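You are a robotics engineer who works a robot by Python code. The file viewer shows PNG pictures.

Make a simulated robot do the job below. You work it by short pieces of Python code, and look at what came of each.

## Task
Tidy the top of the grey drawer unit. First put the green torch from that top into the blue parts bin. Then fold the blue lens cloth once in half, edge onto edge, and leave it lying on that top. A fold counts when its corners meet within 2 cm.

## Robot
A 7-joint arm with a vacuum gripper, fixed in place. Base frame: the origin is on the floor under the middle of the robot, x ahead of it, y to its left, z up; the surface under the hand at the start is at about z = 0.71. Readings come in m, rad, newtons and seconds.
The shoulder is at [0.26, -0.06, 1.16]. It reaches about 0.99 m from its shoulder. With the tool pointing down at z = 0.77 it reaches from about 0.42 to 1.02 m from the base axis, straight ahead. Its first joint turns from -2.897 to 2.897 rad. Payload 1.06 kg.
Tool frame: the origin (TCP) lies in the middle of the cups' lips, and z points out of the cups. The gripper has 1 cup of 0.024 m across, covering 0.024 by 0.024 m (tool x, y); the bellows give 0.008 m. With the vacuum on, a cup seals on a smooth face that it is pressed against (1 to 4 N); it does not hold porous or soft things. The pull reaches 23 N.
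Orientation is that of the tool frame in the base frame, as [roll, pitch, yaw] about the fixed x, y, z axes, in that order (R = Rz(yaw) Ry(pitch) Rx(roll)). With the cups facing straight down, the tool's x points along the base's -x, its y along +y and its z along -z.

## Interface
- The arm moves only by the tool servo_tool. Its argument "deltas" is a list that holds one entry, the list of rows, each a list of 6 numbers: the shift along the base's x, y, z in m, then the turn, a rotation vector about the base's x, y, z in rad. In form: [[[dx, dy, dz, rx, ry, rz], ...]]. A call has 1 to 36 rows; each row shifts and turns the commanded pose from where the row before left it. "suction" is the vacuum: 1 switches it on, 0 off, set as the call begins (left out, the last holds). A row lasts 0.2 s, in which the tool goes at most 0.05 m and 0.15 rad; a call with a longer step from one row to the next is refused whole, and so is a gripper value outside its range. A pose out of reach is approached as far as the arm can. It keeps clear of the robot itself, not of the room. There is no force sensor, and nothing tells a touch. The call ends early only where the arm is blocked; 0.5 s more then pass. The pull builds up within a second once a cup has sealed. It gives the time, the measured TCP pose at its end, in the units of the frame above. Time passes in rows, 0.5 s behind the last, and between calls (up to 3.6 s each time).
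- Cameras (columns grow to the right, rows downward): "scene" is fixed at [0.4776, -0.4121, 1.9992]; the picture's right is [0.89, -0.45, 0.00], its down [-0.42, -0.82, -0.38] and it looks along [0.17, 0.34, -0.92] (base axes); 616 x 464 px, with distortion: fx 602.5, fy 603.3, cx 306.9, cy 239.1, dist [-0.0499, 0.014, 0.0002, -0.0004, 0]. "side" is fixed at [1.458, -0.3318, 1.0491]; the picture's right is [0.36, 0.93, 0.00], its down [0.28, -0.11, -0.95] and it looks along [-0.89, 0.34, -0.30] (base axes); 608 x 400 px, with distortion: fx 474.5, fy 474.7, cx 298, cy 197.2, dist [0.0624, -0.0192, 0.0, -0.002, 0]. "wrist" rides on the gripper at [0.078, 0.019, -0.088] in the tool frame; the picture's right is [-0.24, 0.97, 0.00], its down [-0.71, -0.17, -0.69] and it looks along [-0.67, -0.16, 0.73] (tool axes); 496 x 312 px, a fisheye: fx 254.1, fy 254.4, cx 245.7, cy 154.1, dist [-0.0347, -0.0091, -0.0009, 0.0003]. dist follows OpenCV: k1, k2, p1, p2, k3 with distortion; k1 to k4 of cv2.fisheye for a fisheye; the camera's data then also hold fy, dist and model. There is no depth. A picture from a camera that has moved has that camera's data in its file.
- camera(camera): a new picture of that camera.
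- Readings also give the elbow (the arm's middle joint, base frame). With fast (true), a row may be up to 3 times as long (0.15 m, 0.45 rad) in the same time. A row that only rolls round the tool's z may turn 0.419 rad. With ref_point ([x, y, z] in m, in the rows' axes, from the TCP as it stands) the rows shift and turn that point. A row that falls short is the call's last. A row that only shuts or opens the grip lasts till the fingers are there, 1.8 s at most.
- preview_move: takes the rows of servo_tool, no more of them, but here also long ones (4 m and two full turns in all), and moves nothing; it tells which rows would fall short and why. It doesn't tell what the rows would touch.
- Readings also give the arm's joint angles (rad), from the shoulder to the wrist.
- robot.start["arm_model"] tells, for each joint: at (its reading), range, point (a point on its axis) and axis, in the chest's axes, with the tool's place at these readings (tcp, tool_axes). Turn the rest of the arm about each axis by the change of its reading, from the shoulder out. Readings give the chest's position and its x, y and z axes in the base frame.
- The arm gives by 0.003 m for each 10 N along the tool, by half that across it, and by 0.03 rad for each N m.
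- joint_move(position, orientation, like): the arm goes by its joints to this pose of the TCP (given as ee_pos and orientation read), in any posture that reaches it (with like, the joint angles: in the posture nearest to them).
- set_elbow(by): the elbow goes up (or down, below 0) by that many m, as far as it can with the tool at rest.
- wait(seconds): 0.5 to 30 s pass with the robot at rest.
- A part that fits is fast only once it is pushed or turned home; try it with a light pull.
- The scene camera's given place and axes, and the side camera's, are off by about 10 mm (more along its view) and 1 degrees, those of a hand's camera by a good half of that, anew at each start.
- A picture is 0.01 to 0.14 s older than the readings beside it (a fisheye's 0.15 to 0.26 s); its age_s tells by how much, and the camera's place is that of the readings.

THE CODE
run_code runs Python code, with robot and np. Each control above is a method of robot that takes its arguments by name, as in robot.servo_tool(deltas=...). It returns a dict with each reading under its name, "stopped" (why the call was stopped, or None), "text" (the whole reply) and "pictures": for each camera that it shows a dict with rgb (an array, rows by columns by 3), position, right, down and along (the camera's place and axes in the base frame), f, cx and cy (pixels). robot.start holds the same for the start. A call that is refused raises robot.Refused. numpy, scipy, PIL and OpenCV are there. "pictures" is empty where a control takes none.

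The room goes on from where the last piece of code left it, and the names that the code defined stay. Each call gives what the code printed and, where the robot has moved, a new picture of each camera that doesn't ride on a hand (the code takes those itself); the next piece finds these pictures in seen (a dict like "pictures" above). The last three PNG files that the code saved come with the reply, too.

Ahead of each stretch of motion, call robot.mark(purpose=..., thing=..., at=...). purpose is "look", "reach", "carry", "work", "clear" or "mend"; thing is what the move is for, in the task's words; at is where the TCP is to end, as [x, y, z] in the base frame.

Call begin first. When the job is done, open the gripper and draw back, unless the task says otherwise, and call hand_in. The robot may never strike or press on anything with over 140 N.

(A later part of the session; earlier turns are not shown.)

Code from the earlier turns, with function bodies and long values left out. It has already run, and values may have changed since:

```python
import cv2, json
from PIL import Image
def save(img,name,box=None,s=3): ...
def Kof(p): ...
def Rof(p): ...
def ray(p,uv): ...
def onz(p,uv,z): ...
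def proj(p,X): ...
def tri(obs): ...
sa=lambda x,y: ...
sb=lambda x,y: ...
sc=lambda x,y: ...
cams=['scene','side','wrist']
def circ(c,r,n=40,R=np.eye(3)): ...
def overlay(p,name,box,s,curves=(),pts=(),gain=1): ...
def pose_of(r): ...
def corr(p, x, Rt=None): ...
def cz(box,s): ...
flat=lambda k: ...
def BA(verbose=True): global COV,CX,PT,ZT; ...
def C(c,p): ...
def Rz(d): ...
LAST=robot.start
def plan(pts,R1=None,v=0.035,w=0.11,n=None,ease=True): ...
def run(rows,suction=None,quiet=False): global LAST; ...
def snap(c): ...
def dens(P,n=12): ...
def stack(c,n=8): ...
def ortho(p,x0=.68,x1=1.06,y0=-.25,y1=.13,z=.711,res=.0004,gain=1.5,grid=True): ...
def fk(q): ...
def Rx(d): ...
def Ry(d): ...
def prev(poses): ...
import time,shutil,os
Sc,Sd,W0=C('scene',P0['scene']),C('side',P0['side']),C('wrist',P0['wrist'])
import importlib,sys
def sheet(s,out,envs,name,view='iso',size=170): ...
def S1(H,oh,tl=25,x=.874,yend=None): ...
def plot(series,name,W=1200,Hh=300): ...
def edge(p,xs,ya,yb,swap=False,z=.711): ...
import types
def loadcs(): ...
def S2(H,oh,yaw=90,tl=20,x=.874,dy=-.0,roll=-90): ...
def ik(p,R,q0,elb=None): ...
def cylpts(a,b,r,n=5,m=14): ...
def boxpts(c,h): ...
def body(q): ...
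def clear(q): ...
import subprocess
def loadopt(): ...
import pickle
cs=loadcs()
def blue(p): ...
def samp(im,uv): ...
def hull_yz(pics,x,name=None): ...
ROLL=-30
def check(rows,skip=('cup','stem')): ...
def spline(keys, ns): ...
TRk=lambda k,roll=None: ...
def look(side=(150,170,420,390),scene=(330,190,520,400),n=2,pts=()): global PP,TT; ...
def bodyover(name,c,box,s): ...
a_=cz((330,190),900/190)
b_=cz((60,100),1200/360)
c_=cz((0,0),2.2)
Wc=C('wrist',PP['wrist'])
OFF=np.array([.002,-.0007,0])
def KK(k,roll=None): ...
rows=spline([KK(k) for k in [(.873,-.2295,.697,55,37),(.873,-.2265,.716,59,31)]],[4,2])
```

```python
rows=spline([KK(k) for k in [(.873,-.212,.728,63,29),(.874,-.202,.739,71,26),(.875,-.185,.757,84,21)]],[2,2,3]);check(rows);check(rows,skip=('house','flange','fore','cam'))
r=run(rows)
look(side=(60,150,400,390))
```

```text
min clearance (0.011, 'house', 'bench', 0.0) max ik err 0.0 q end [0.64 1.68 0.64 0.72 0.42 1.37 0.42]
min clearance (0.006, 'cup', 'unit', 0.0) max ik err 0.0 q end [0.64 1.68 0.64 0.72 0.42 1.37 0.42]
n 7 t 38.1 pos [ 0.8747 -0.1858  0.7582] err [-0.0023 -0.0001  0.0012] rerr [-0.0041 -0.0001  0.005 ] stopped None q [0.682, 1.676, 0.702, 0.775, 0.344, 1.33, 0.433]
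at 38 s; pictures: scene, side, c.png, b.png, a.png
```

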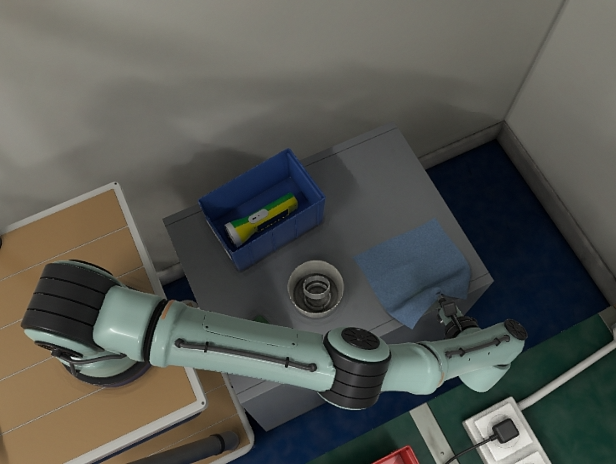

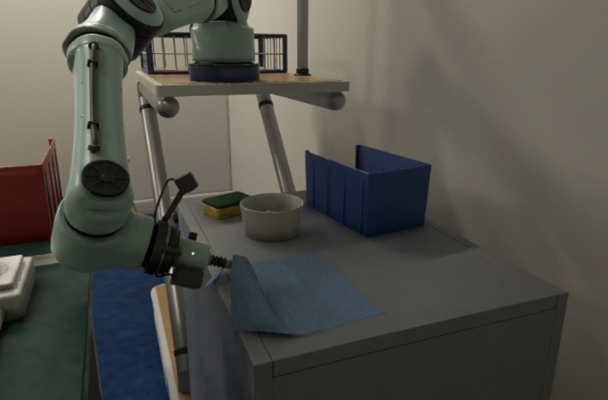

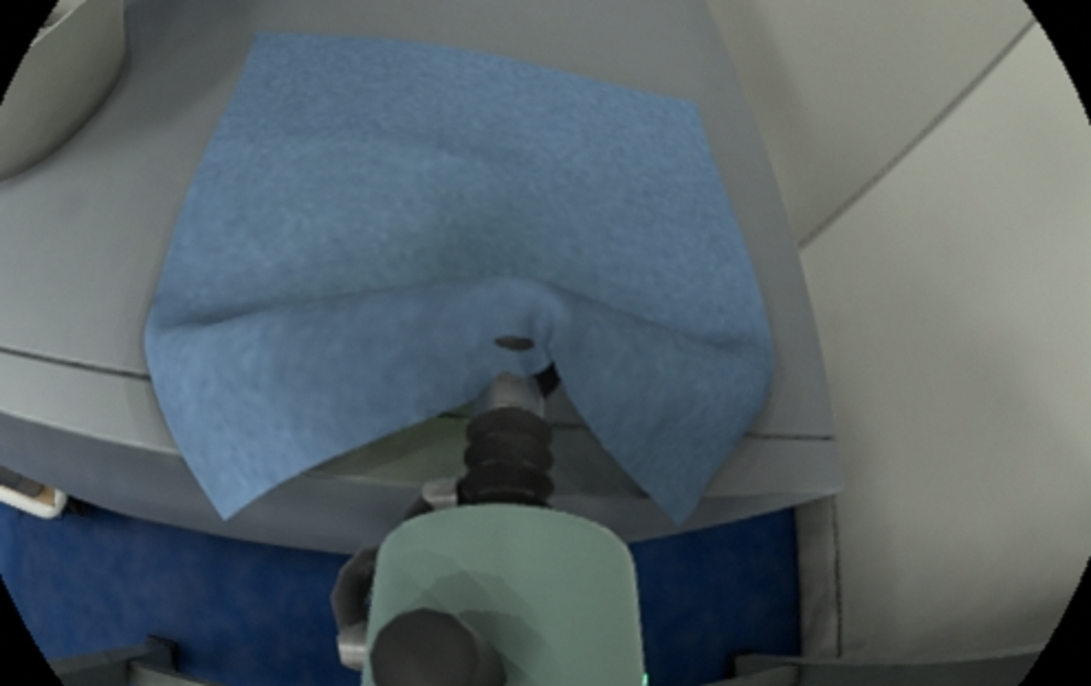

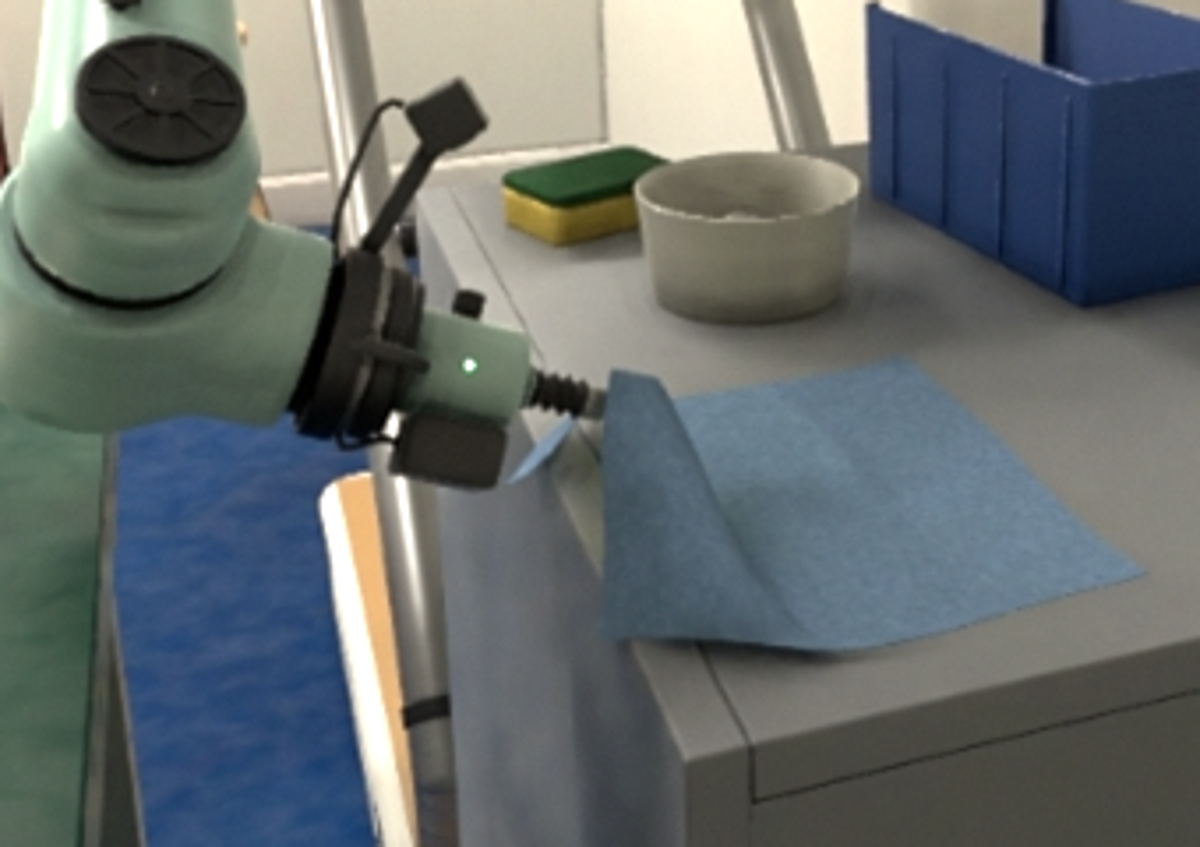

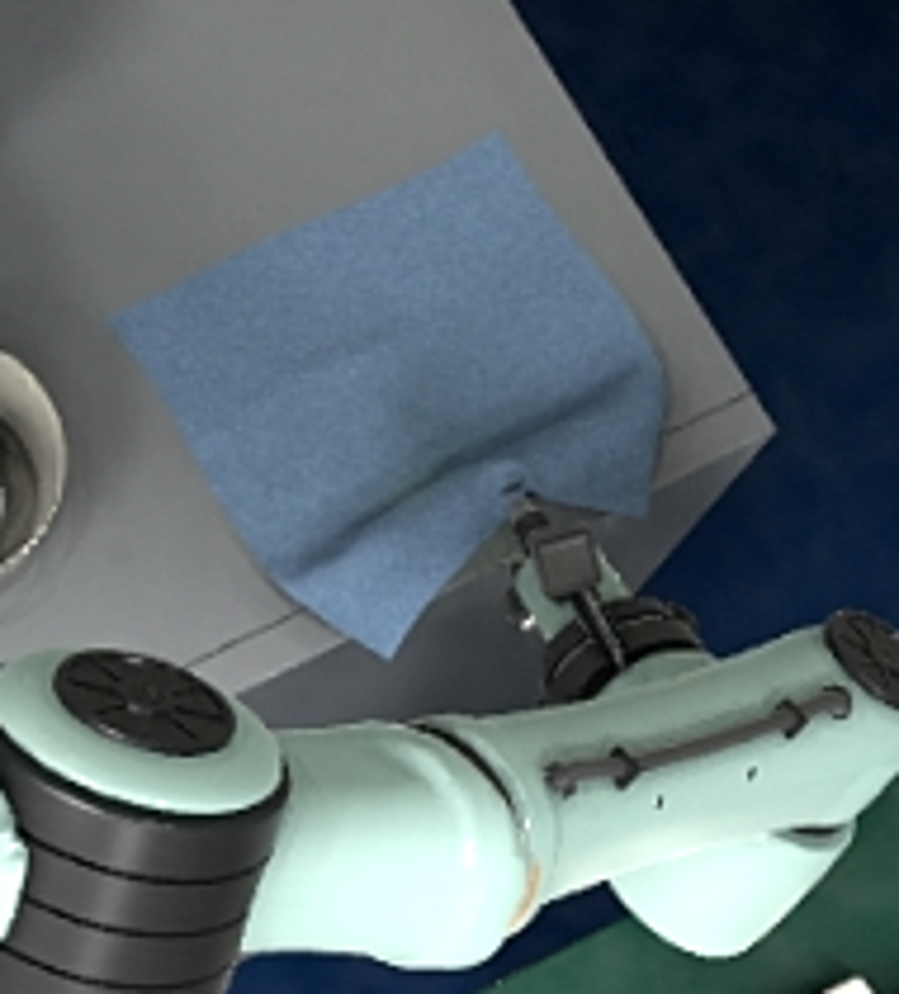

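```python
a_=cz((330,190),900/190);b_=cz((60,150),1200/340);Wc=C('wrist',PP['wrist'])
Dm=tri([(Sd,b_(510,482)),(Wc,c_(225,521)),(Sc,a_(389,662))]);Cm=tri([(Sd,b_(603,639)),(Wc,c_(678,525)),(Sc,a_(646,519))]);print(Dm,Cm)
print('A',onz(Sc,a_(108,319),.7115),'B',onz(Sc,a_(496,129),.7115))
PH=PP
KH=[(0,.871,-.248,.665,52,49,-30),(.4,.873,-.2298,.661,52,46,-30),(.6,.873,-.2305,.697,55,37,-30),(.3,.873,-.2275,.716,59,31,-30),(.3,.873,-.212,.728,63,29,-30),(.3,.874,-.202,.739,71,26,-30),(.45,.875,-.1855,.757,84,21,-30),(.3,.875,-.1855,.757,84,21,-30)]
src4=open('clothsim.py').read().replace("[(.012,0,.016),(.008,0.002,.06),","[(.012,0,.008),(.005,0.002,.06),").replace("[[-.028],[0],[-.066]]","[[-.022],[0],[-.067]]").replace("[[.017],[.016],[.019]]","[[.017],[.016],[.017]]")
open('clothsim.py','w').write(src4);cs=loadcs();op=loadopt()
rows=[]
for n,seed in ((11,1),(13,2),(15,3)):
    cv=np.array([.016,.019,.022,.025,.028])
    s=cs.Cloth(5,n=n,c=cv,y0=-.2445,x0=.875,mut=.6,muc=1.,jit=.3,seed=seed,sub=3);s.settle(.5)
    w0=s.W().copy();out=s.play([cs.traj(KH)]*5,dt=.00125,rec=(1.3,2.64));W=s.W()
    for e in range(5): print(n,cv[e],'hang',w0[e,::n].mean(0)[1:],'D',W[e,0],'C',W[e,n*(n-1)],'M',W[e,n*(n//2)],'A',W[e,n-1,1])
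    rows.append(np.hstack([cs.draw(s,W[e],out[-1][1][e],out[-1][2][e],240,'iso') for e in range(5)]))
Image.fromarray(np.vstack(rows)).save('a.png')
```

```text
(array([ 0.8026, -0.2303,  0.7027]), [0.0008494176728582644, 0.0006726143476739639, 0.001023433315208434]) (array([ 0.9414, -0.2235,  0.7085]), [0.0005697251097799159, 0.0018011670033579955, 0.0022430165525614528])
A [ 0.7609 -0.0276  0.7115] B [ 0.9788 -0.0228  0.7115]
11 0.016 hang [-0.2335  0.6908] D [ 0.806  -0.2241  0.7034] C [ 0.9456 -0.2237  0.7029] M [ 0.871  -0.1982  0.7829] A -0.025890261
11 0.019 hang [-0.2358  0.6924] D [ 0.8135 -0.2278  0.7036] C [ 0.9488 -0.2284  0.7018] M [ 0.877  -0.2027  0.7846] A -0.026031196
11 0.022 hang [-0.2385  0.6947] D [ 0.806  -0.2287  0.7058] C [ 0.9492 -0.2306  0.7086] M [ 0.8714 -0.1988  0.7833] A -0.02367805
11 0.025 hang [-0.2402  0.6968] D [ 0.8097 -0.229   0.7057] C [ 0.9542 -0.234   0.7122] M [ 0.8743 -0.2024  0.7849] A -0.023907155
11 0.028 hang [-0.2415  0.6987] D [ 0.8077 -0.2296  0.7075] C [ 0.9481 -0.2333  0.7058] M [ 0.8741 -0.2042  0.785 ] A -0.023916498
13 0.016 hang [-0.2347  0.6905] D [ 0.7999 -0.224   0.7017] C [ 0.939  -0.2241  0.7132] M [ 0.8678 -0.1937  0.7801] A -0.026524946
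13 0.019 hang [-0.2374  0.6927] D [ 0.8062 -0.2307  0.7044] C [ 0.9455 -0.2246  0.7047] M [ 0.8749 -0.1992  0.7818] A -0.025487766
13 0.022 hang [-0.2395  0.6951] D [ 0.8054 -0.2305  0.7048] C [ 0.9455 -0.2292  0.7048] M [ 0.8747 -0.1996  0.7822] A -0.024765506
13 0.025 hang [-0.2406  0.6972] D [ 0.8116 -0.2253  0.7063] C [ 0.9586 -0.2395  0.7174] M [ 0.8815 -0.2015  0.7855] A -0.02435343
13 0.028 hang [-0.2415  0.6987] D [ 0.8076 -0.2294  0.7105] C [ 0.9792 -0.2335  0.7529] M [ 0.8804 -0.2028  0.7859] A -0.024157017
15 0.016 hang [-0.2334  0.6873] D [ 0.8128 -0.2283  0.7028] C [ 0.9428 -0.2264  0.6989] M [ 0.8731 -0.1955  0.7823] A -0.027720839
15 0.019 hang [-0.2366  0.6902] D [ 0.8089 -0.2286  0.7023] C [ 0.9448 -0.228   0.6975] M [ 0.8744 -0.2047  0.7806] A -0.026834726
15 0.022 hang [-0.2386  0.6926] D [ 0.8067 -0.231   0.7038] C [ 0.9449 -0.2303  0.7005] M [ 0.8721 -0.2042  0.782 ] A -0.026008412
15 0.025 hang [-0.2396  0.6943] D [ 0.8051 -0.2344  0.7056] C [ 0.9471 -0.2326  0.7011] M [ 0.8722 -0.2088  0.7825] A -0.025515273
15 0.028 hang [-0.2401  0.6953] D [ 0.8046 -0.2357  0.7061] C [ 0.951  -0.2363  0.7035] M [ 0.873  -0.2123  0.782 ] A -0.02527146
at 38 s; pictures: a.png
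```

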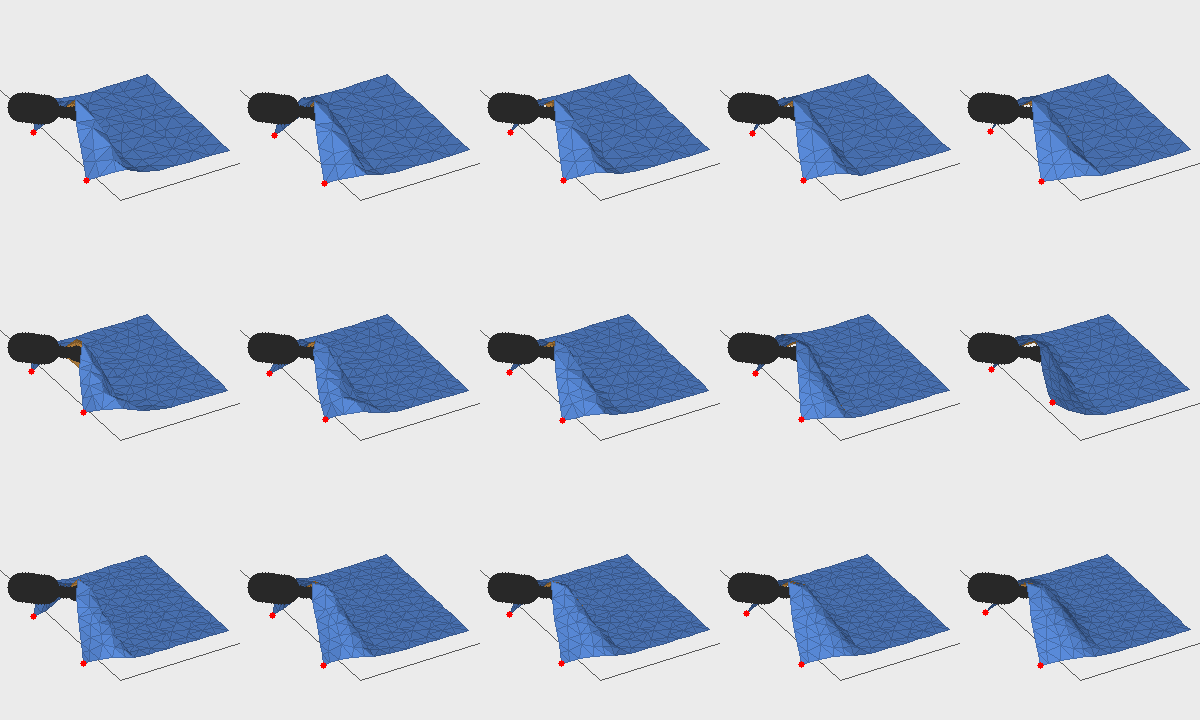

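```python
opt2=r'''
import numpy as np,pickle,sys,time,types
import clothsim as cs
from opt import mint,flipf
KH=%r
PR=dict(z1=(.764,.007,.745,.79),t1=(0,3,0,20),z2=(.766,.009,.745,.80),t2=(10,5,0,35),z3=(.762,.01,.74,.80),t3=(10,6,0,40),z4=(.755,.01,.735,.80),t4=(14,8,0,60),
 y5=(-.04,.014,-.07,.0),z5=(.745,.009,.728,.79),t5=(25,12,5,80),dy6=(.005,.012,-.03,.04),z6=(.74,.008,.728,.78),roll=(-30,15,-100,20),T=(1,.25,.5,1.8))
NM=list(PR);MU,SD,LO,HI=np.array(list(PR.values())).T
def gap(p,yaw,tl,roll):
    R=cs.TR(yaw,tl,roll);z=R[:,2];o=1
    for w,r in [(p-z*.198,.054),(p-z*.15,.038),(p-z*.125,.038),(p-z*.1,.034),(p+R@[.08,.02,-.093],.02)]:
        o=min(o,np.hypot(max(w[1]+.381,0),max(w[2]-.75,0))-r,np.hypot(max(-.215-w[1],0),max(w[2]-.71,0))-r)
    for l in ([-.04,.017,-.05],[-.04,-.017,-.05],[0,-.03,-.05],[0,.021,-.047]):
        w=p+R@l;o=min(o,np.hypot(max(-.215-w[1],0),max(w[2]-.71,0))+.004)
    return o
def mint(p,yaw,roll,t=5):
    while gap(np.array(p),yaw,t,roll)<.013 and t<80: t+=1
    return t
def keys(v):
    g=types.SimpleNamespace(**dict(zip(NM,v)));x=.874;T=g.T
    K=[(.35*T,x,-.16,g.z1,86,10+g.t1,-30*.7+g.roll*.3),(.35*T,x,-.13,g.z2,87,g.t2,-30*.35+g.roll*.65),(.3*T,x,-.10,g.z3,88,g.t3,g.roll),(.3*T,x,-.075,g.z4,88,g.t4,g.roll),(.4*T,x,g.y5,g.z5,88,g.t5,g.roll),
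       (.7,x,g.y5+g.dy6,g.z6,88,80,g.roll),(.3,x,g.y5+g.dy6+.005,.80,88,90,g.roll),(.35,x,g.y5+g.dy6+.005,.80,88,90,g.roll)]
    return [(0,)+tuple(KH[-1][1:])]+[k[:5]+(mint(k[1:4],k[4],k[6],k[5]),k[6]) for k in K]
def model(rg,n):
    return dict(n=n,jit=rg.choice([.15,.3]),seed=int(rg.integers(1000)),c=rg.uniform(.016,.02),mut=rg.uniform(.4,.8),muc=rg.uniform(.85,1.3),lip=True,
       lin=rg.choice([.7,1.]),damp=rg.uniform(2,5),sub=3,x0=.875+rg.normal()*.001,y0=-.2445+rg.normal()*.001)
def prefix(m,K=KH):
    s=cs.Cloth(1,**m);s.settle(.4,.00125);s.play([cs.traj(K)],dt=.00125);return s
def clone(s0,m,B):
    s=cs.Cloth(B,**m);s.X=np.repeat(s0.X,B,2);s.V=np.repeat(s0.V,B,2);s.th=np.repeat(s0.th,B,1);return s
def good(s):
    W=s.W()[0];return np.linalg.norm(W[0]-[.8026,-.2303,.7027])<.016 and np.linalg.norm(W[s.n*(s.n-1)]-[.9414,-.2235,.7085])<.016
def getm(seed,n):
    rg=np.random.default_rng(seed)
    while True:
        m=model(rg,n);s=prefix(m)
        if good(s): return m,s
def cost(s):
    e=cs.errs(s)[:,:,:2]*1000;y=e[...,1]-4;d=np.hypot(e[...,0]*1.5,np.where(y>0,y*.8,y)).max(1);f=flipf(s)
    return np.nan_to_num(40*(1-f)+40*(f<.97)+.7*np.minimum(d,120),nan=145)
def job(a):
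    V,seed,n=a;m,s0=getm(seed,n);s=clone(s0,m,len(V));s.play([cs.traj(keys(v)) for v in V],dt=.00125);return cost(s),cs.errs(s)*1000,flipf(s),m
if __name__=='__main__':
    from multiprocessing import Pool
    rg=np.random.default_rng(3);mu,sd=MU.copy(),SD.copy();log=[]
    with Pool(2) as P:
        for it in range(9):
            t=time.time()
            V=np.clip(mu+sd*rg.normal(size=(40,len(mu))),LO,HI);V[0]=mu
            R=P.map(job,[(V,int(rg.integers(1e6)),n) for n in (15,15,14,14,13,13,12,11)],1);c=np.array([r[0] for r in R]);o=np.argsort(c.mean(0))[:9]
            log.append((V,[r[3] for r in R],c,np.array([r[1] for r in R]),np.array([r[2] for r in R])));pickle.dump(log,open('log2.pk','wb'))
            mu=.2*mu+.8*V[o].mean(0);sd=.7*sd+.3*V[o].std(0)*1.05
            print(it,round(time.time()-t),c.mean().round(1),'flip',(log[-1][4]>.97).mean().round(2),log[-1][3][:,0,:,1].round().astype(int).tolist(),c.mean(0)[o[:4]].round(),flush=True)
            pickle.dump((mu,sd),open('mu2.pk','wb'))
'''%(KH,)
open('opt2.py','w').write(opt2)
ENV=dict(os.environ,OMP_NUM_THREADS='1',OPENBLAS_NUM_THREADS='1')
pr=subprocess.Popen([sys.executable,'opt2.py'],stdout=open('opt.log','w'),stderr=subprocess.STDOUT,env=ENV,start_new_session=True)
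try: pr.wait(timeout=570)
except Exception: pass
print(open('opt.log').read())
```

```text
0 116 37.9 flip 0.98 [[17, 31], [-37, 28], [-76, -50], [-15, -2], [-35, 13], [-3, -41], [-28, -55], [12, -12]] [28. 28. 29. 30.]
1 80 41.6 flip 0.88 [[19, -15], [-32, -36], [-56, 3], [-59, -159], [29, 35], [-42, -42], [-31, -16], [-61, -41]] [19. 22. 24. 24.]
2 74 29.2 flip 0.97 [[-40, -52], [-5, -1], [2, 25], [-47, -85], [16, 6], [10, 20], [-27, -21], [35, 32]] [16. 19. 19. 20.]
3 68 30.2 flip 0.98 [[-33, -45], [-25, -10], [-23, -43], [-30, -63], [-25, 10], [-27, -17], [21, 56], [-48, -49]] [18. 21. 21. 21.]
4 72 20.8 flip 0.98 [[13, 8], [22, 30], [11, 1], [-19, -18], [-19, -25], [0, -2], [9, -14], [73, -37]] [13. 13. 13. 14.]
5 70 20.4 flip 0.99 [[22, 20], [34, 27], [-24, 4], [-17, -4], [11, 21], [18, 29], [3, 17], [4, 24]] [14. 15. 15. 16.]
6 65 25.7 flip 0.97 [[-14, -3], [-18, -9], [11, 11], [-43, -27], [-27, 8], [-16, -48], [-24, -43], [-2, -5]] [13. 14. 16. 17.]
at 38 s; pictures: none, as the robot has not moved
```

```python
pr.wait(timeout=300);print(open('opt.log').read()[-330:])
def loadm(fn):
    m=types.ModuleType('m');t=open(fn).read().replace('import clothsim as cs','').replace('from opt import mint,flipf','');m.cs=cs;m.flipf=op.flipf;exec(t,m.__dict__);return m
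o2=loadm('opt2.py');mu2,sd2=pickle.load(open('mu2.pk','rb'));print({k:(round(a,3),round(b,3)) for k,a,b in zip(o2.NM,mu2.tolist(),sd2.tolist())})
K2=o2.keys(mu2);print(np.array(K2))
log=pickle.load(open('log2.pk','rb'))
V=np.vstack([l[0] for l in log[2:]]);ey=np.concatenate([(np.clip(l[3][...,1].mean(-1),-70,70)-np.clip(l[3][...,1].mean(-1),-70,70).mean(1,keepdims=True)).mean(0) for l in log[2:]])
Z=np.vstack([l[0]-l[0].mean(0) for l in log[2:]])/V.std(0);print(dict(zip(o2.NM,np.linalg.lstsq(Z,ey,rcond=None)[0].round(1).tolist())))
rows=[];MS=[]
for seed,n in ((1,15),(2,14),(3,13),(4,16),(5,14),(6,12)):
    m,s0=o2.getm(seed,n);MS.append((m,s0));s=o2.clone(s0,m,1);tk=np.cumsum(np.array(K2)[:,0]);out=s.play([cs.traj(K2)],dt=.00125,rec=list(tk[1:7])+[9])
    print((cs.errs(s)*1000).round().ravel());rows.append(np.hstack([cs.draw(s,W[0],p[0],R[0],165,'iso') for W,p,R in out]+[cs.draw(s,out[-1][0][0],None,None,165,'top')]))
Image.fromarray(np.vstack(rows)).save('a.png')
```

```text
1], [-43, -27], [-27, 8], [-16, -48], [-24, -43], [-2, -5]] [13. 14. 16. 17.]
7 61 34.2 flip 0.91 [[-85, -53], [24, 35], [-37, -40], [-7, -17], [-31, -30], [1, 2], [-15, -23], [-32, -83]] [12. 18. 19. 22.]
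8 54 23.3 flip 0.98 [[-35, -19], [-37, -16], [5, 9], [43, 39], [9, -12], [21, -7], [-9, -19], [-44, -33]] [16. 16. 17. 17.]

{'z1': (0.777, 0.004), 't1': (1.507, 1.083), 'z2': (0.767, 0.006), 't2': (8.095, 4.348), 'z3': (0.759, 0.008), 't3': (8.808, 4.909), 'z4': (0.747, 0.007), 't4': (7.507, 6.4), 'y5': (-0.039, 0.009), 'z5': (0.737, 0.007), 't5': (24.1, 8.471), 'dy6': (0.008, 0.01), 'z6': (0.746, 0.006), 'roll': (-24.743, 9.084), 'T': (0.544, 0.074)}
[[  0.       0.875   -0.1855   0.757   84.      21.     -30.    ]
 [  0.1902   0.874   -0.16     0.777   86.      11.5073 -28.4229]
 [  0.1902   0.874   -0.13     0.767   87.       8.095  -26.5829]
 [  0.1631   0.874   -0.1      0.7593  88.       8.8083 -24.743 ]
 [  0.1631   0.874   -0.075    0.7469  88.      16.5066 -24.743 ]
 [  0.2174   0.874   -0.0393   0.7369  88.      26.1003 -24.743 ]
 [  0.7      0.874   -0.0318   0.746   88.      80.     -24.743 ]
 [  0.3      0.874   -0.0268   0.8     88.      90.     -24.743 ]
 [  0.35     0.874   -0.0268   0.8     88.      90.     -24.743 ]]
{'z1': 3.3, 't1': -0.0, 'z2': 0.3, 't2': -0.2, 'z3': 1.8, 't3': -1.5, 'z4': 1.1, 't4': -1.5, 'y5': 4.3, 'z5': 0.6, 't5': -0.1, 'dy6': 0.2, 'z6': 0.1, 'roll': 0.3, 'T': -2.1}
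[ -6. -31.   0.  -7. -14.   0.]
[ 5.  5.  0.  5. -7.  0.]
[ -9. -35.   0. -11.  -8.   0.]
[ 0. -4.  0.  0. -4.  0.]
[  2. -10.   0.   2. -16.   0.]
[ 7. 31.  0.  7. 16.  0.]
at 38 s; pictures: a.png
```

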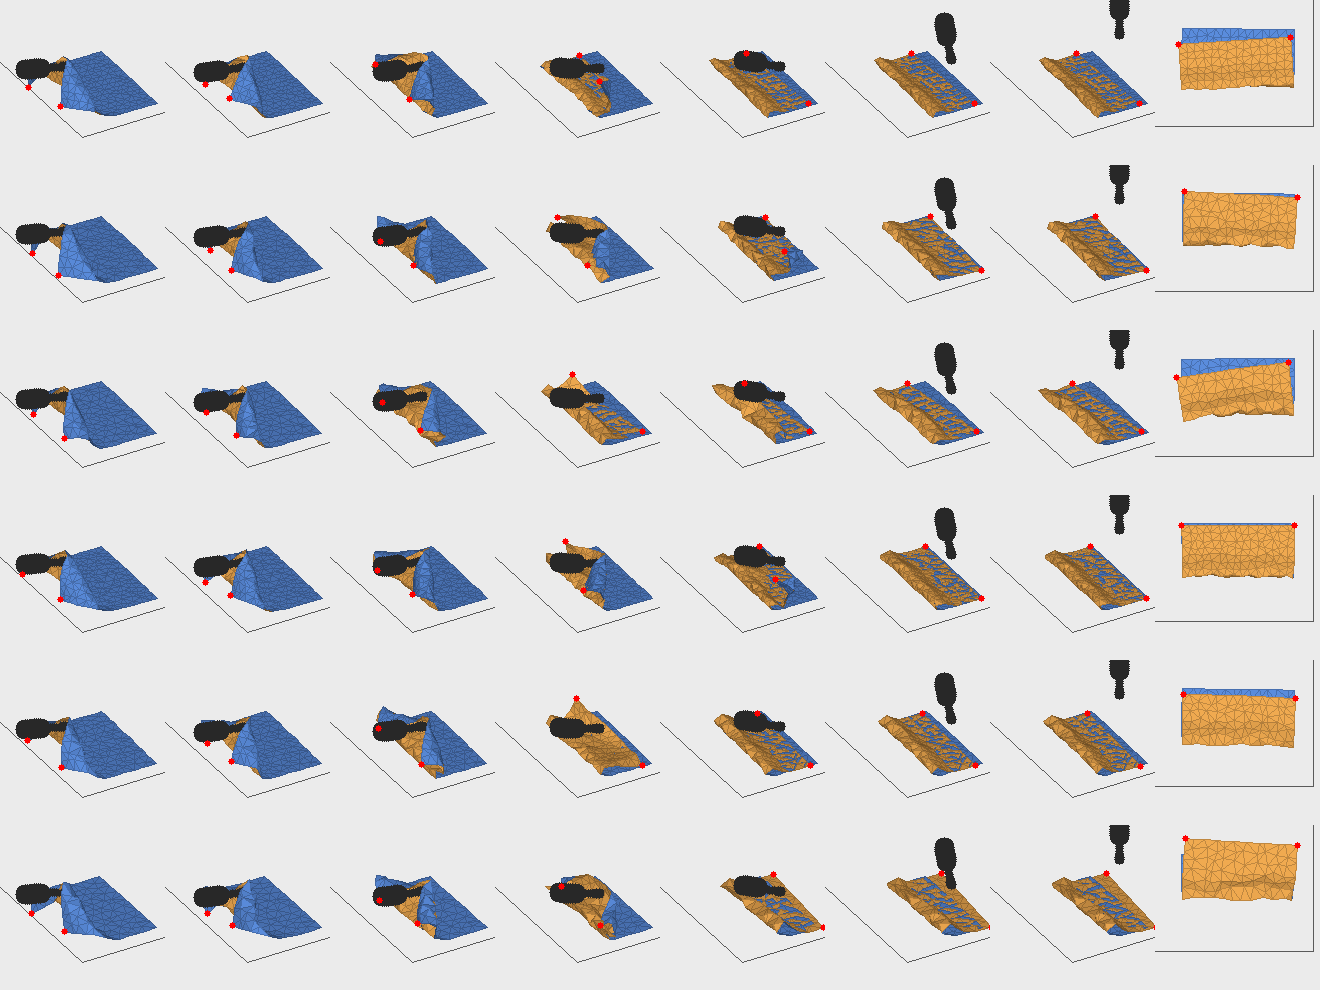

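```python
KS=[((.874,-.162,.775,86,12),-29),((.874,-.131,.769,87,9),-27),((.874,-.099,.759,88,10),-25),((.874,-.072,.750,88,15),-25),((.874,-.058,.746,88,18),-25)]
rows=spline([KK(k,rl) for k,rl in KS],[1]*5);print(rows);check(rows);print(robot.preview_move(deltas=[rows.tolist()])['text'])
robot.mark(purpose='work',thing='blue lens cloth',at=[.874,-.058,.746])
r=run(rows)
look(side=(100,150,440,390))
```

```text
[[-0.001   0.023   0.018   0.1579  0.003   0.0299]
 [ 0.      0.031  -0.006   0.0544  0.0311  0.0111]
 [ 0.      0.032  -0.01   -0.0159  0.0352  0.0117]
 [ 0.      0.027  -0.009  -0.0872  0.003  -0.    ]
 [ 0.      0.014  -0.004  -0.0523  0.0018  0.    ]]
min clearance (0.004, 'body', 'unit', 0.0) max ik err 0.0 q end [0.55 1.68 0.7  0.89 0.44 1.21 0.47]
every row is in reach
Traceback (most recent call last):
  File "code46", line 4, in <module>
    r=run(rows)
  File "code5", line 22, in run
    r=robot.servo_tool(deltas=[rows.tolist()],**kw); LAST=r
Refused: row 1 steps farther than a row can; nothing moved
at 38 s; pictures: scene, side
```

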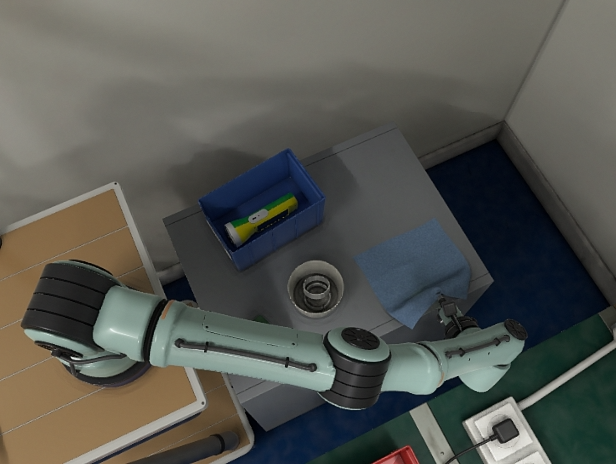

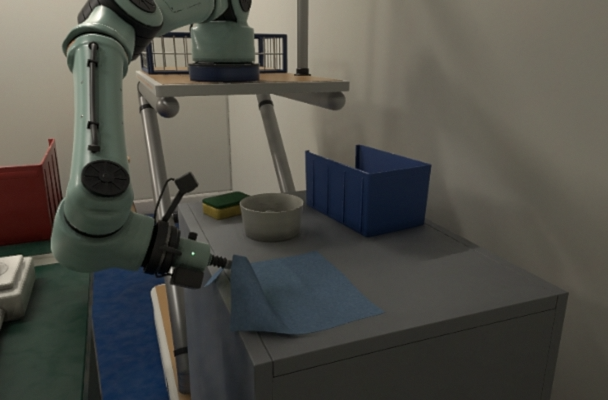

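```python
KS[0]=((.874,-.162,.775,85.5,13.2),-29)
rows=spline([KK(k,rl) for k,rl in KS],[1]*5);print(np.linalg.norm(rows[:,3:],axis=1))
r=run(rows)
look(side=(100,150,440,390))
```

```text
[0.1388 0.0832 0.0403 0.0873 0.0524]
n 5 t 39.5 pos [ 0.8751 -0.0577  0.7449] err [-0.0009  0.001  -0.0011] rerr [ 0.0035 -0.0014 -0.0017] stopped None q [0.564, 1.679, 0.723, 0.913, 0.422, 1.19, 0.469]
at 40 s; pictures: scene, side, c.png, b.png, a.png
```

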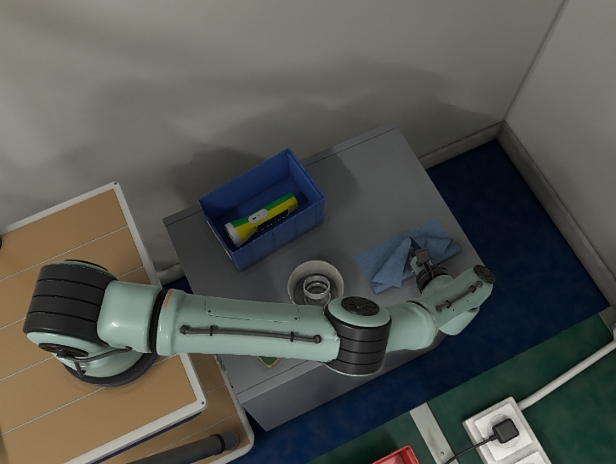

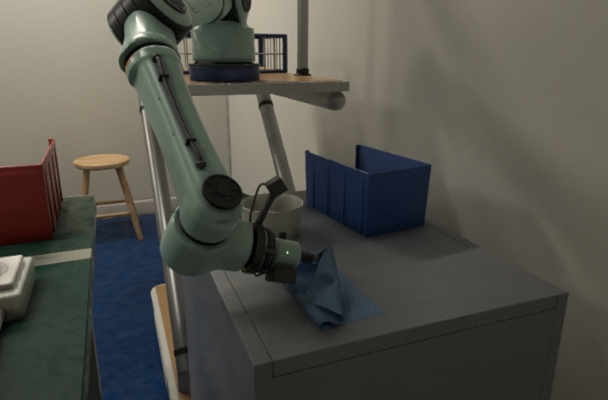

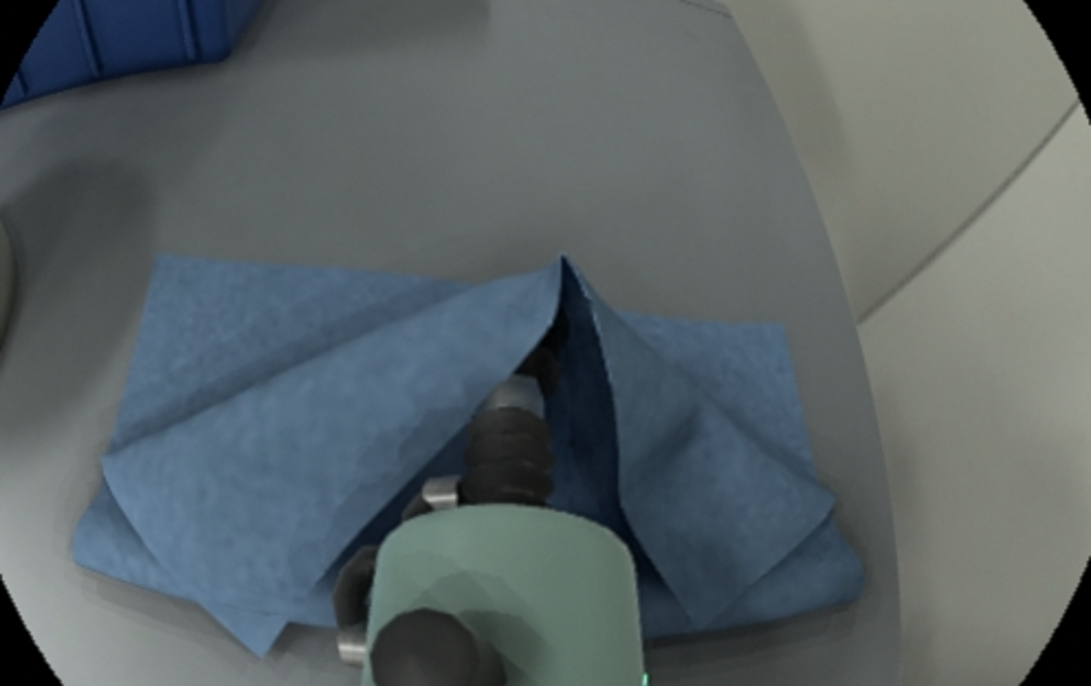

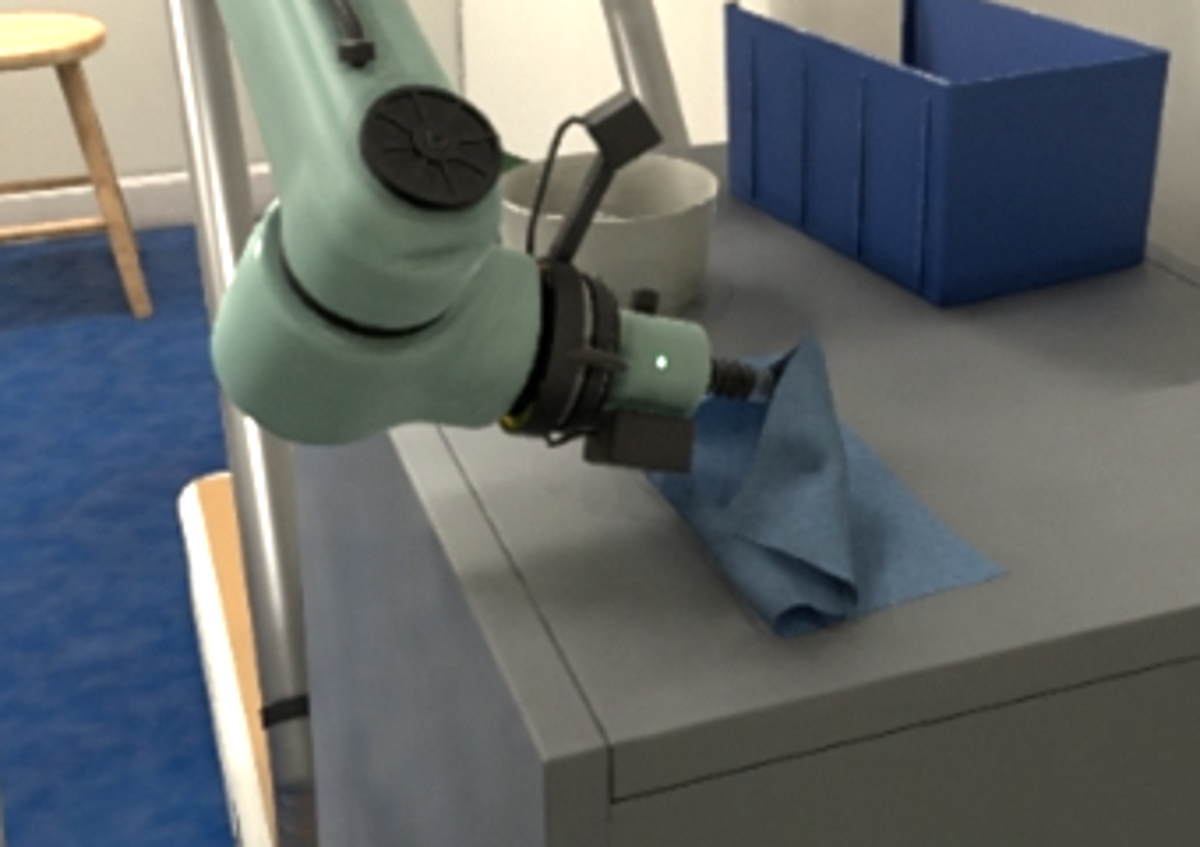

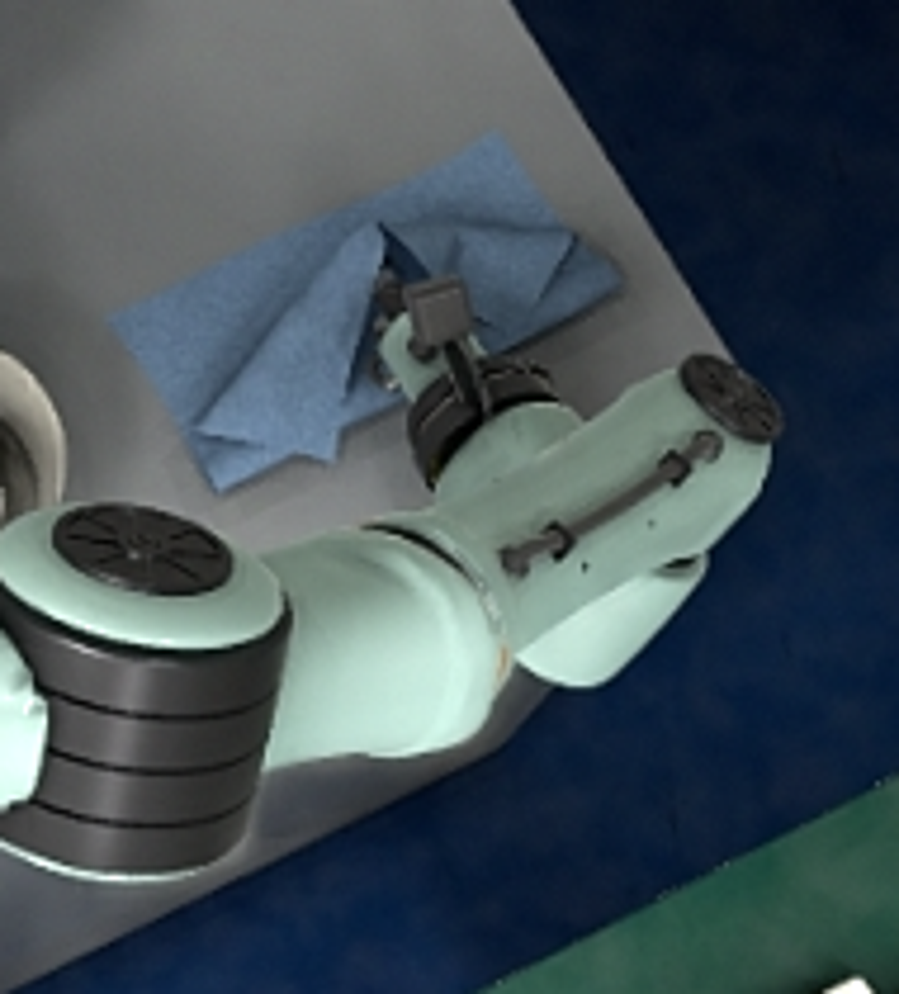

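```python
PE=PP={c:stack(c,4) for c in cams};TE=TT
a_=cz((330,190),900/190);b_=cz((100,150),1200/340);Wc=C('wrist',PP['wrist'])
E={'D':[(Wc,c_(262,657)),(Sc,a_(333,465))],'C':[(Wc,c_(700,628)),(Sd,b_(712,526))],'apex':[(Wc,c_(564,255)),(Sc,a_(381,222)),(Sd,b_(808,333))],
 'earL end':[(Wc,c_(103,459)),(Sc,a_(192,430))],'earR end':[(Wc,c_(836,497)),(Sc,a_(576,233)),(Sd,b_(857,592))],
 'foldL':[(Wc,c_(73,560)),(Sc,a_(220,493))],'foldR':[(Wc,c_(863,592)),(Sc,a_(626,281)),(Sd,b_(777,625))],
 'A':[(Wc,c_(158,255)),(Sc,a_(108,319))],'B':[(Wc,c_(784,324)),(Sc,a_(496,129)),(Sd,b_(1006,572))]}
for k,v in E.items(): print(k,*tri(v))
Image.fromarray(ortho(Wc,x0=.73,x1=1.02,y0=-.18,y1=.01,z=.72,res=.00025)).save('a.png')
overlay(Sd|{'rgb':PP['side']['rgb']},'b.png',(275,235,395,340),10,[],[],2.4)
```

```text
D [ 0.8222 -0.137   0.7094] [0.001481286478942687, 0.00148128647894265]
C [ 0.9267 -0.1214  0.7245] [0.0008631210006444856, 0.000863121000644484]
apex [ 0.88   -0.0602  0.7767] [0.0016798105158469395, 0.0012072159561788197, 0.0014974538567521327]
earL end [ 0.7693 -0.0956  0.718 ] [0.0004469207366526701, 0.00044692073665267805]
earR end [ 0.9814 -0.0878  0.7193] [0.0023904372590623506, 0.0022386160503095024, 0.0005672750546399128]
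foldL [ 0.7658 -0.1272  0.7192] [0.0020964303338864695, 0.0020964303338865562]
foldR [ 0.99   -0.1205  0.7189] [0.0034891290408573337, 0.0018641191016578412, 0.002701360019923569]
A [ 0.761  -0.027   0.7125] [0.0008771013400003763, 0.0008771013400002459]
B [ 0.9771 -0.0225  0.7118] [0.001897591196829225, 0.0016058064972263343, 0.00113656321455772]
at 40 s; pictures: a.png, b.png
```

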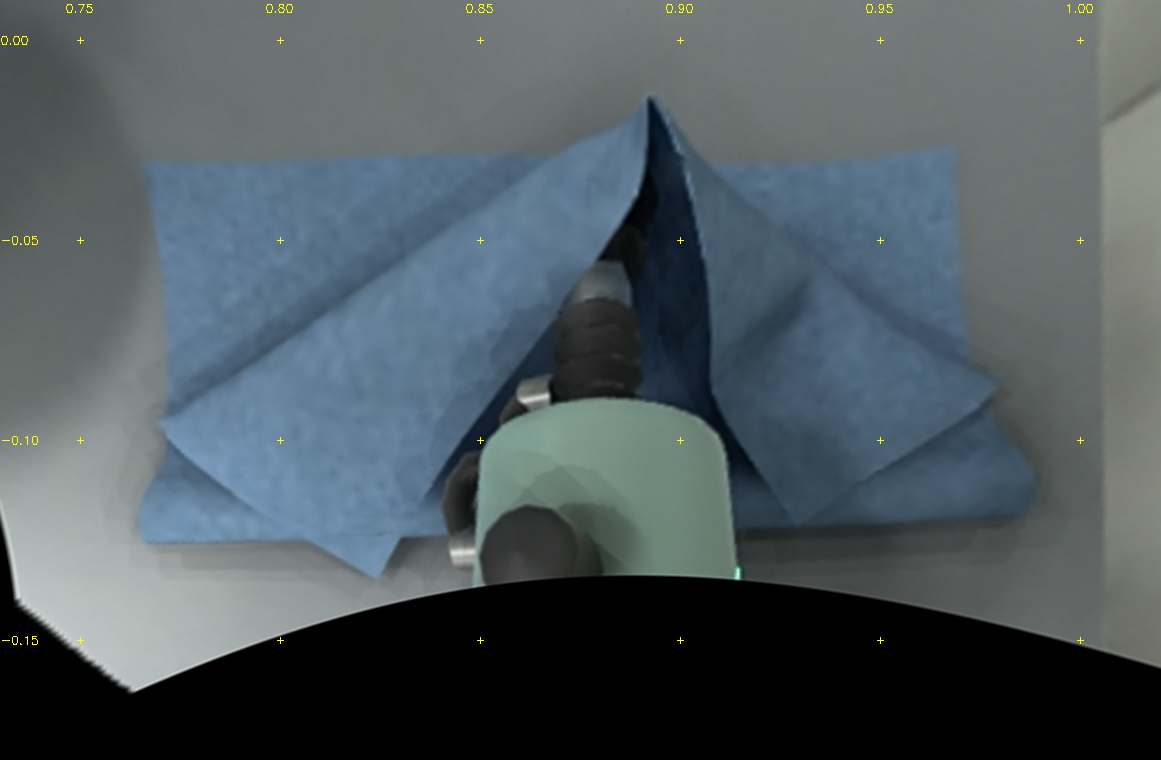

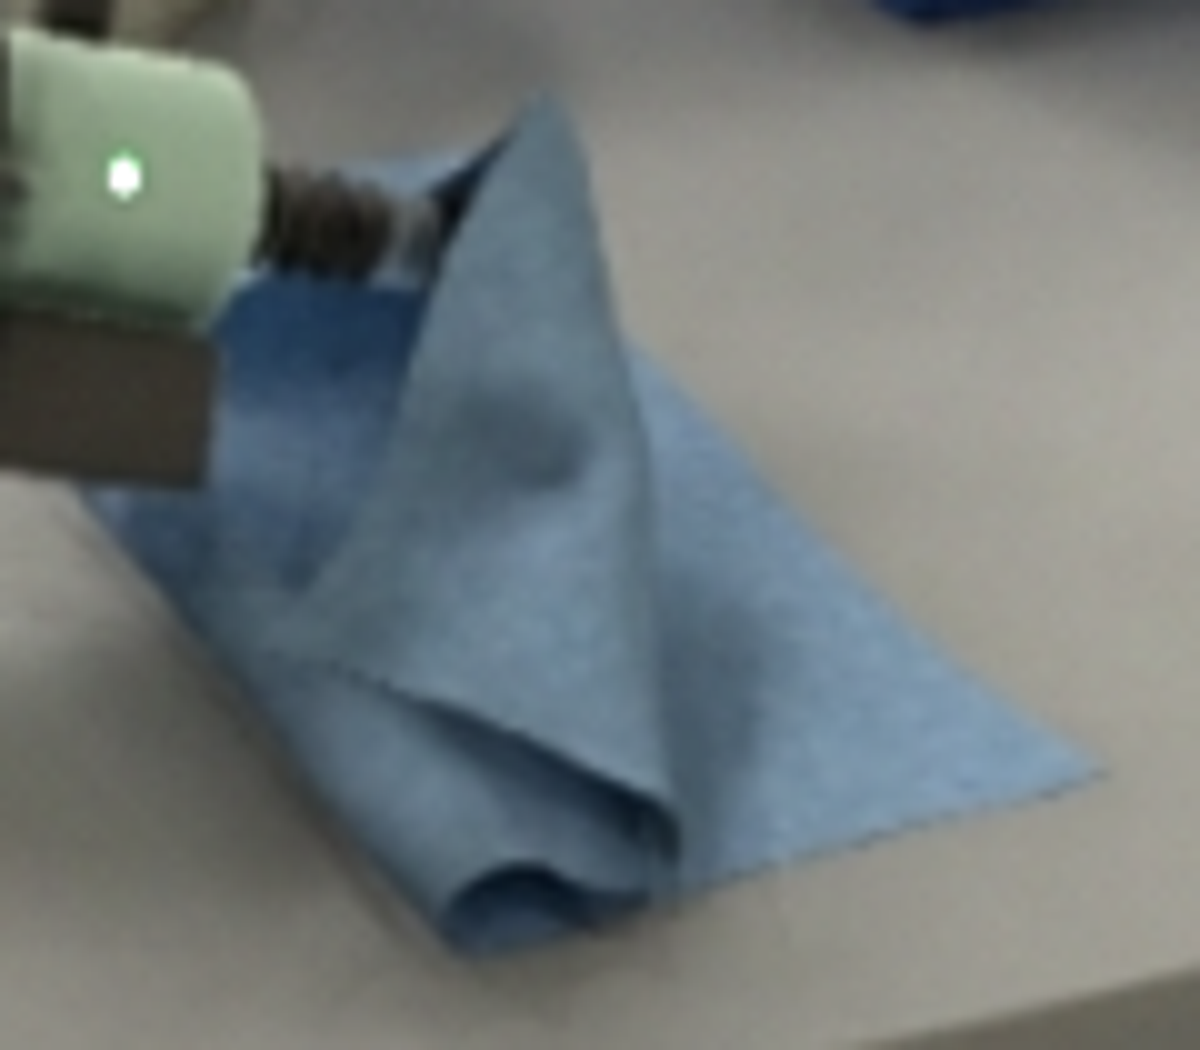

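```python
overlay(C('wrist',PE['wrist']),'c.png',(20,190,180,312),7,[],[],1.8)
overlay(C('scene',PE['scene']),'b.png',(350,225,430,305),11,[],[],1.8)
src5=open('clothsim.py').read()
src5=src5.replace("seed=0,lin=1.):","seed=0,lin=1.,mus=.5,selfc=True):")
src5=src5.replace("s.lin=bc(lin)","s.lin=bc(lin);s.mus=bc(mus);s.selfc=selfc;s.pk=np.zeros(0,np.int64);s.ps=np.zeros(0,f32)")
src5=src5.replace("Wt=np.bincount(fl.ravel(),b.ravel(),N*B)\n        den=(b*Wt[fl]).sum(1)","ab=np.abs(b);Wt=np.bincount(fl.ravel(),ab.ravel(),N*B)\n        den=(ab*Wt[fl]).sum(1)")
src5=src5.replace("np.clip(np.abs(th)-f32(2.8),0,1)*8","np.clip(np.abs(th)-f32(3.0),0,1)*8")
src5=src5.replace("    def bend(s,X):","""    def bary(s,X,idx,e):
        Y=X.reshape(3,-1)[:,idx*s.B+e[:,None]];a=Y[:,:,1];p=Y[:,:,0]-a;u=Y[:,:,2]-a;v=Y[:,:,3]-a
        n=np.array([u[1]*v[2]-u[2]*v[1],u[2]*v[0]-u[0]*v[2],u[0]*v[1]-u[1]*v[0]]);n2=(n*n).sum(0);n/=np.sqrt(n2)
        uu,uv,vv,pu,pv=(u*u).sum(0),(u*v).sum(0),(v*v).sum(0),(p*u).sum(0),(p*v).sum(0)
        b1=(vv*pu-uv*pv)/n2;b2=(uu*pv-uv*pu)/n2
        return (p*n).sum(0),np.stack([1-b1-b2,b1,b2],1),n
    def broad(s,X):
        from scipy.spatial import cKDTree
        N,B,nt=s.N,s.B,len(s.T);Y=np.nan_to_num(X.transpose(2,1,0)).astype(float);Y[:,:,2]+=np.arange(B)[:,None]
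        Cn=Y[:,s.T].mean(2)
        m=cKDTree(Y.reshape(-1,3),balanced_tree=False,compact_nodes=False).sparse_distance_matrix(cKDTree(Cn.reshape(-1,3),balanced_tree=False,compact_nodes=False),s.h*.9,output_type='ndarray')
        e,v,t=m['i']//N,m['i']%N,m['j']%nt
        k=np.linalg.norm(s.P[v]-s.P[s.T].mean(1)[t],axis=1)>np.maximum(m['v']+.25*s.h,.8*s.h);e,v,t=e[k],v[k],t[k]
        k=(s.T[t]!=v[:,None]).all(1);e,v,t=e[k],v[k],t[k]
        idx=np.c_[v,s.T[t]];d,b,n=s.bary(X,idx,e);k=(b.min(1)>-.2)&(np.abs(d)<.007);e,v,t,d,idx,b=e[k],v[k],t[k],d[k],idx[k],b[k]
        key=(e.astype(np.int64)*N+v)*nt+t;sd=np.sign(d).astype(f32)
        if len(s.pk):
            j=np.minimum(np.searchsorted(s.pk,key),len(s.pk)-1);h=(s.pk[j]==key)&(np.abs(d)<.0025)&(b.min(1)>-.03);sd[h]=s.ps[j[h]]
        o=np.argsort(key);s.pk,s.ps,s.pi,s.pe=key[o],sd[o],idx[o],e[o]
    def selfcol(s,X,X0):
        if s.it%8==1 or not hasattr(s,'pi'): s.broad(X0)
        if not len(s.pk): return
        d,b,n=s.bary(X,s.pi,s.pe);pen=2*RAD-d*s.ps;k=(pen>0)&(b.min(1)>-.03)
        if k.any(): s.apply(X,X0,s.pi[k],np.c_[np.ones(k.sum(),f32),-b[k]],s.pe[k],n[:,k]*s.ps[k],np.minimum(pen[k],.0003),s.mus[s.pe[k]],0)
    def bend(s,X):""")
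src5=src5.replace("        a,b=s.E[:,0],s.E[:,1];ya,","        if s.selfc: s.selfcol(X,X0)\n        a,b=s.E[:,0],s.E[:,1];ya,")
open('clothsim.py','w').write(src5);cs=loadcs()
KF=KH+[(.3,.874,-.163,.774,85.5,13.2,-29),(.2,.874,-.132,.769,87,9,-27),(.2,.874,-.100,.759,88,10,-25),(.2,.874,-.073,.750,88,15,-25),(.28,.875,-.058,.7455,88,18,-25),(.5,.875,-.058,.7455,88,18,-25)]
par=[(0,.018,1.),(0,.021,1.),(.2,.018,1.),(0,.018,1.6),(.2,.016,1.6),(.5,.015,1.6)];rows=[]
for n,seed in ((9,1),(11,2),(13,3),(15,4)):
    t=time.time()
    s=cs.Cloth(6,n=n,c=[p[1] for p in par],lin=[p[0] for p in par],muc=[p[2] for p in par],y0=-.2445,x0=.875,mut=.6,mus=.6,jit=.3,seed=seed,sub=3,damp=5);s.settle(.4,.00125)
    out=s.play([cs.traj(KF)]*6,dt=.00125,rec=(9,));W=s.W();print(n,time.time()-t)
    rows.append(np.hstack([cs.draw(s,W[e],out[-1][1][e],out[-1][2][e],220,'top') for e in range(6)]))
Image.fromarray(np.vstack(rows)).save('a.png')
```

```text
9 7.280280351638794
11 8.862419128417969
13 9.976082563400269
15 12.156484842300415
at 40 s; pictures: c.png, b.png, a.png
```

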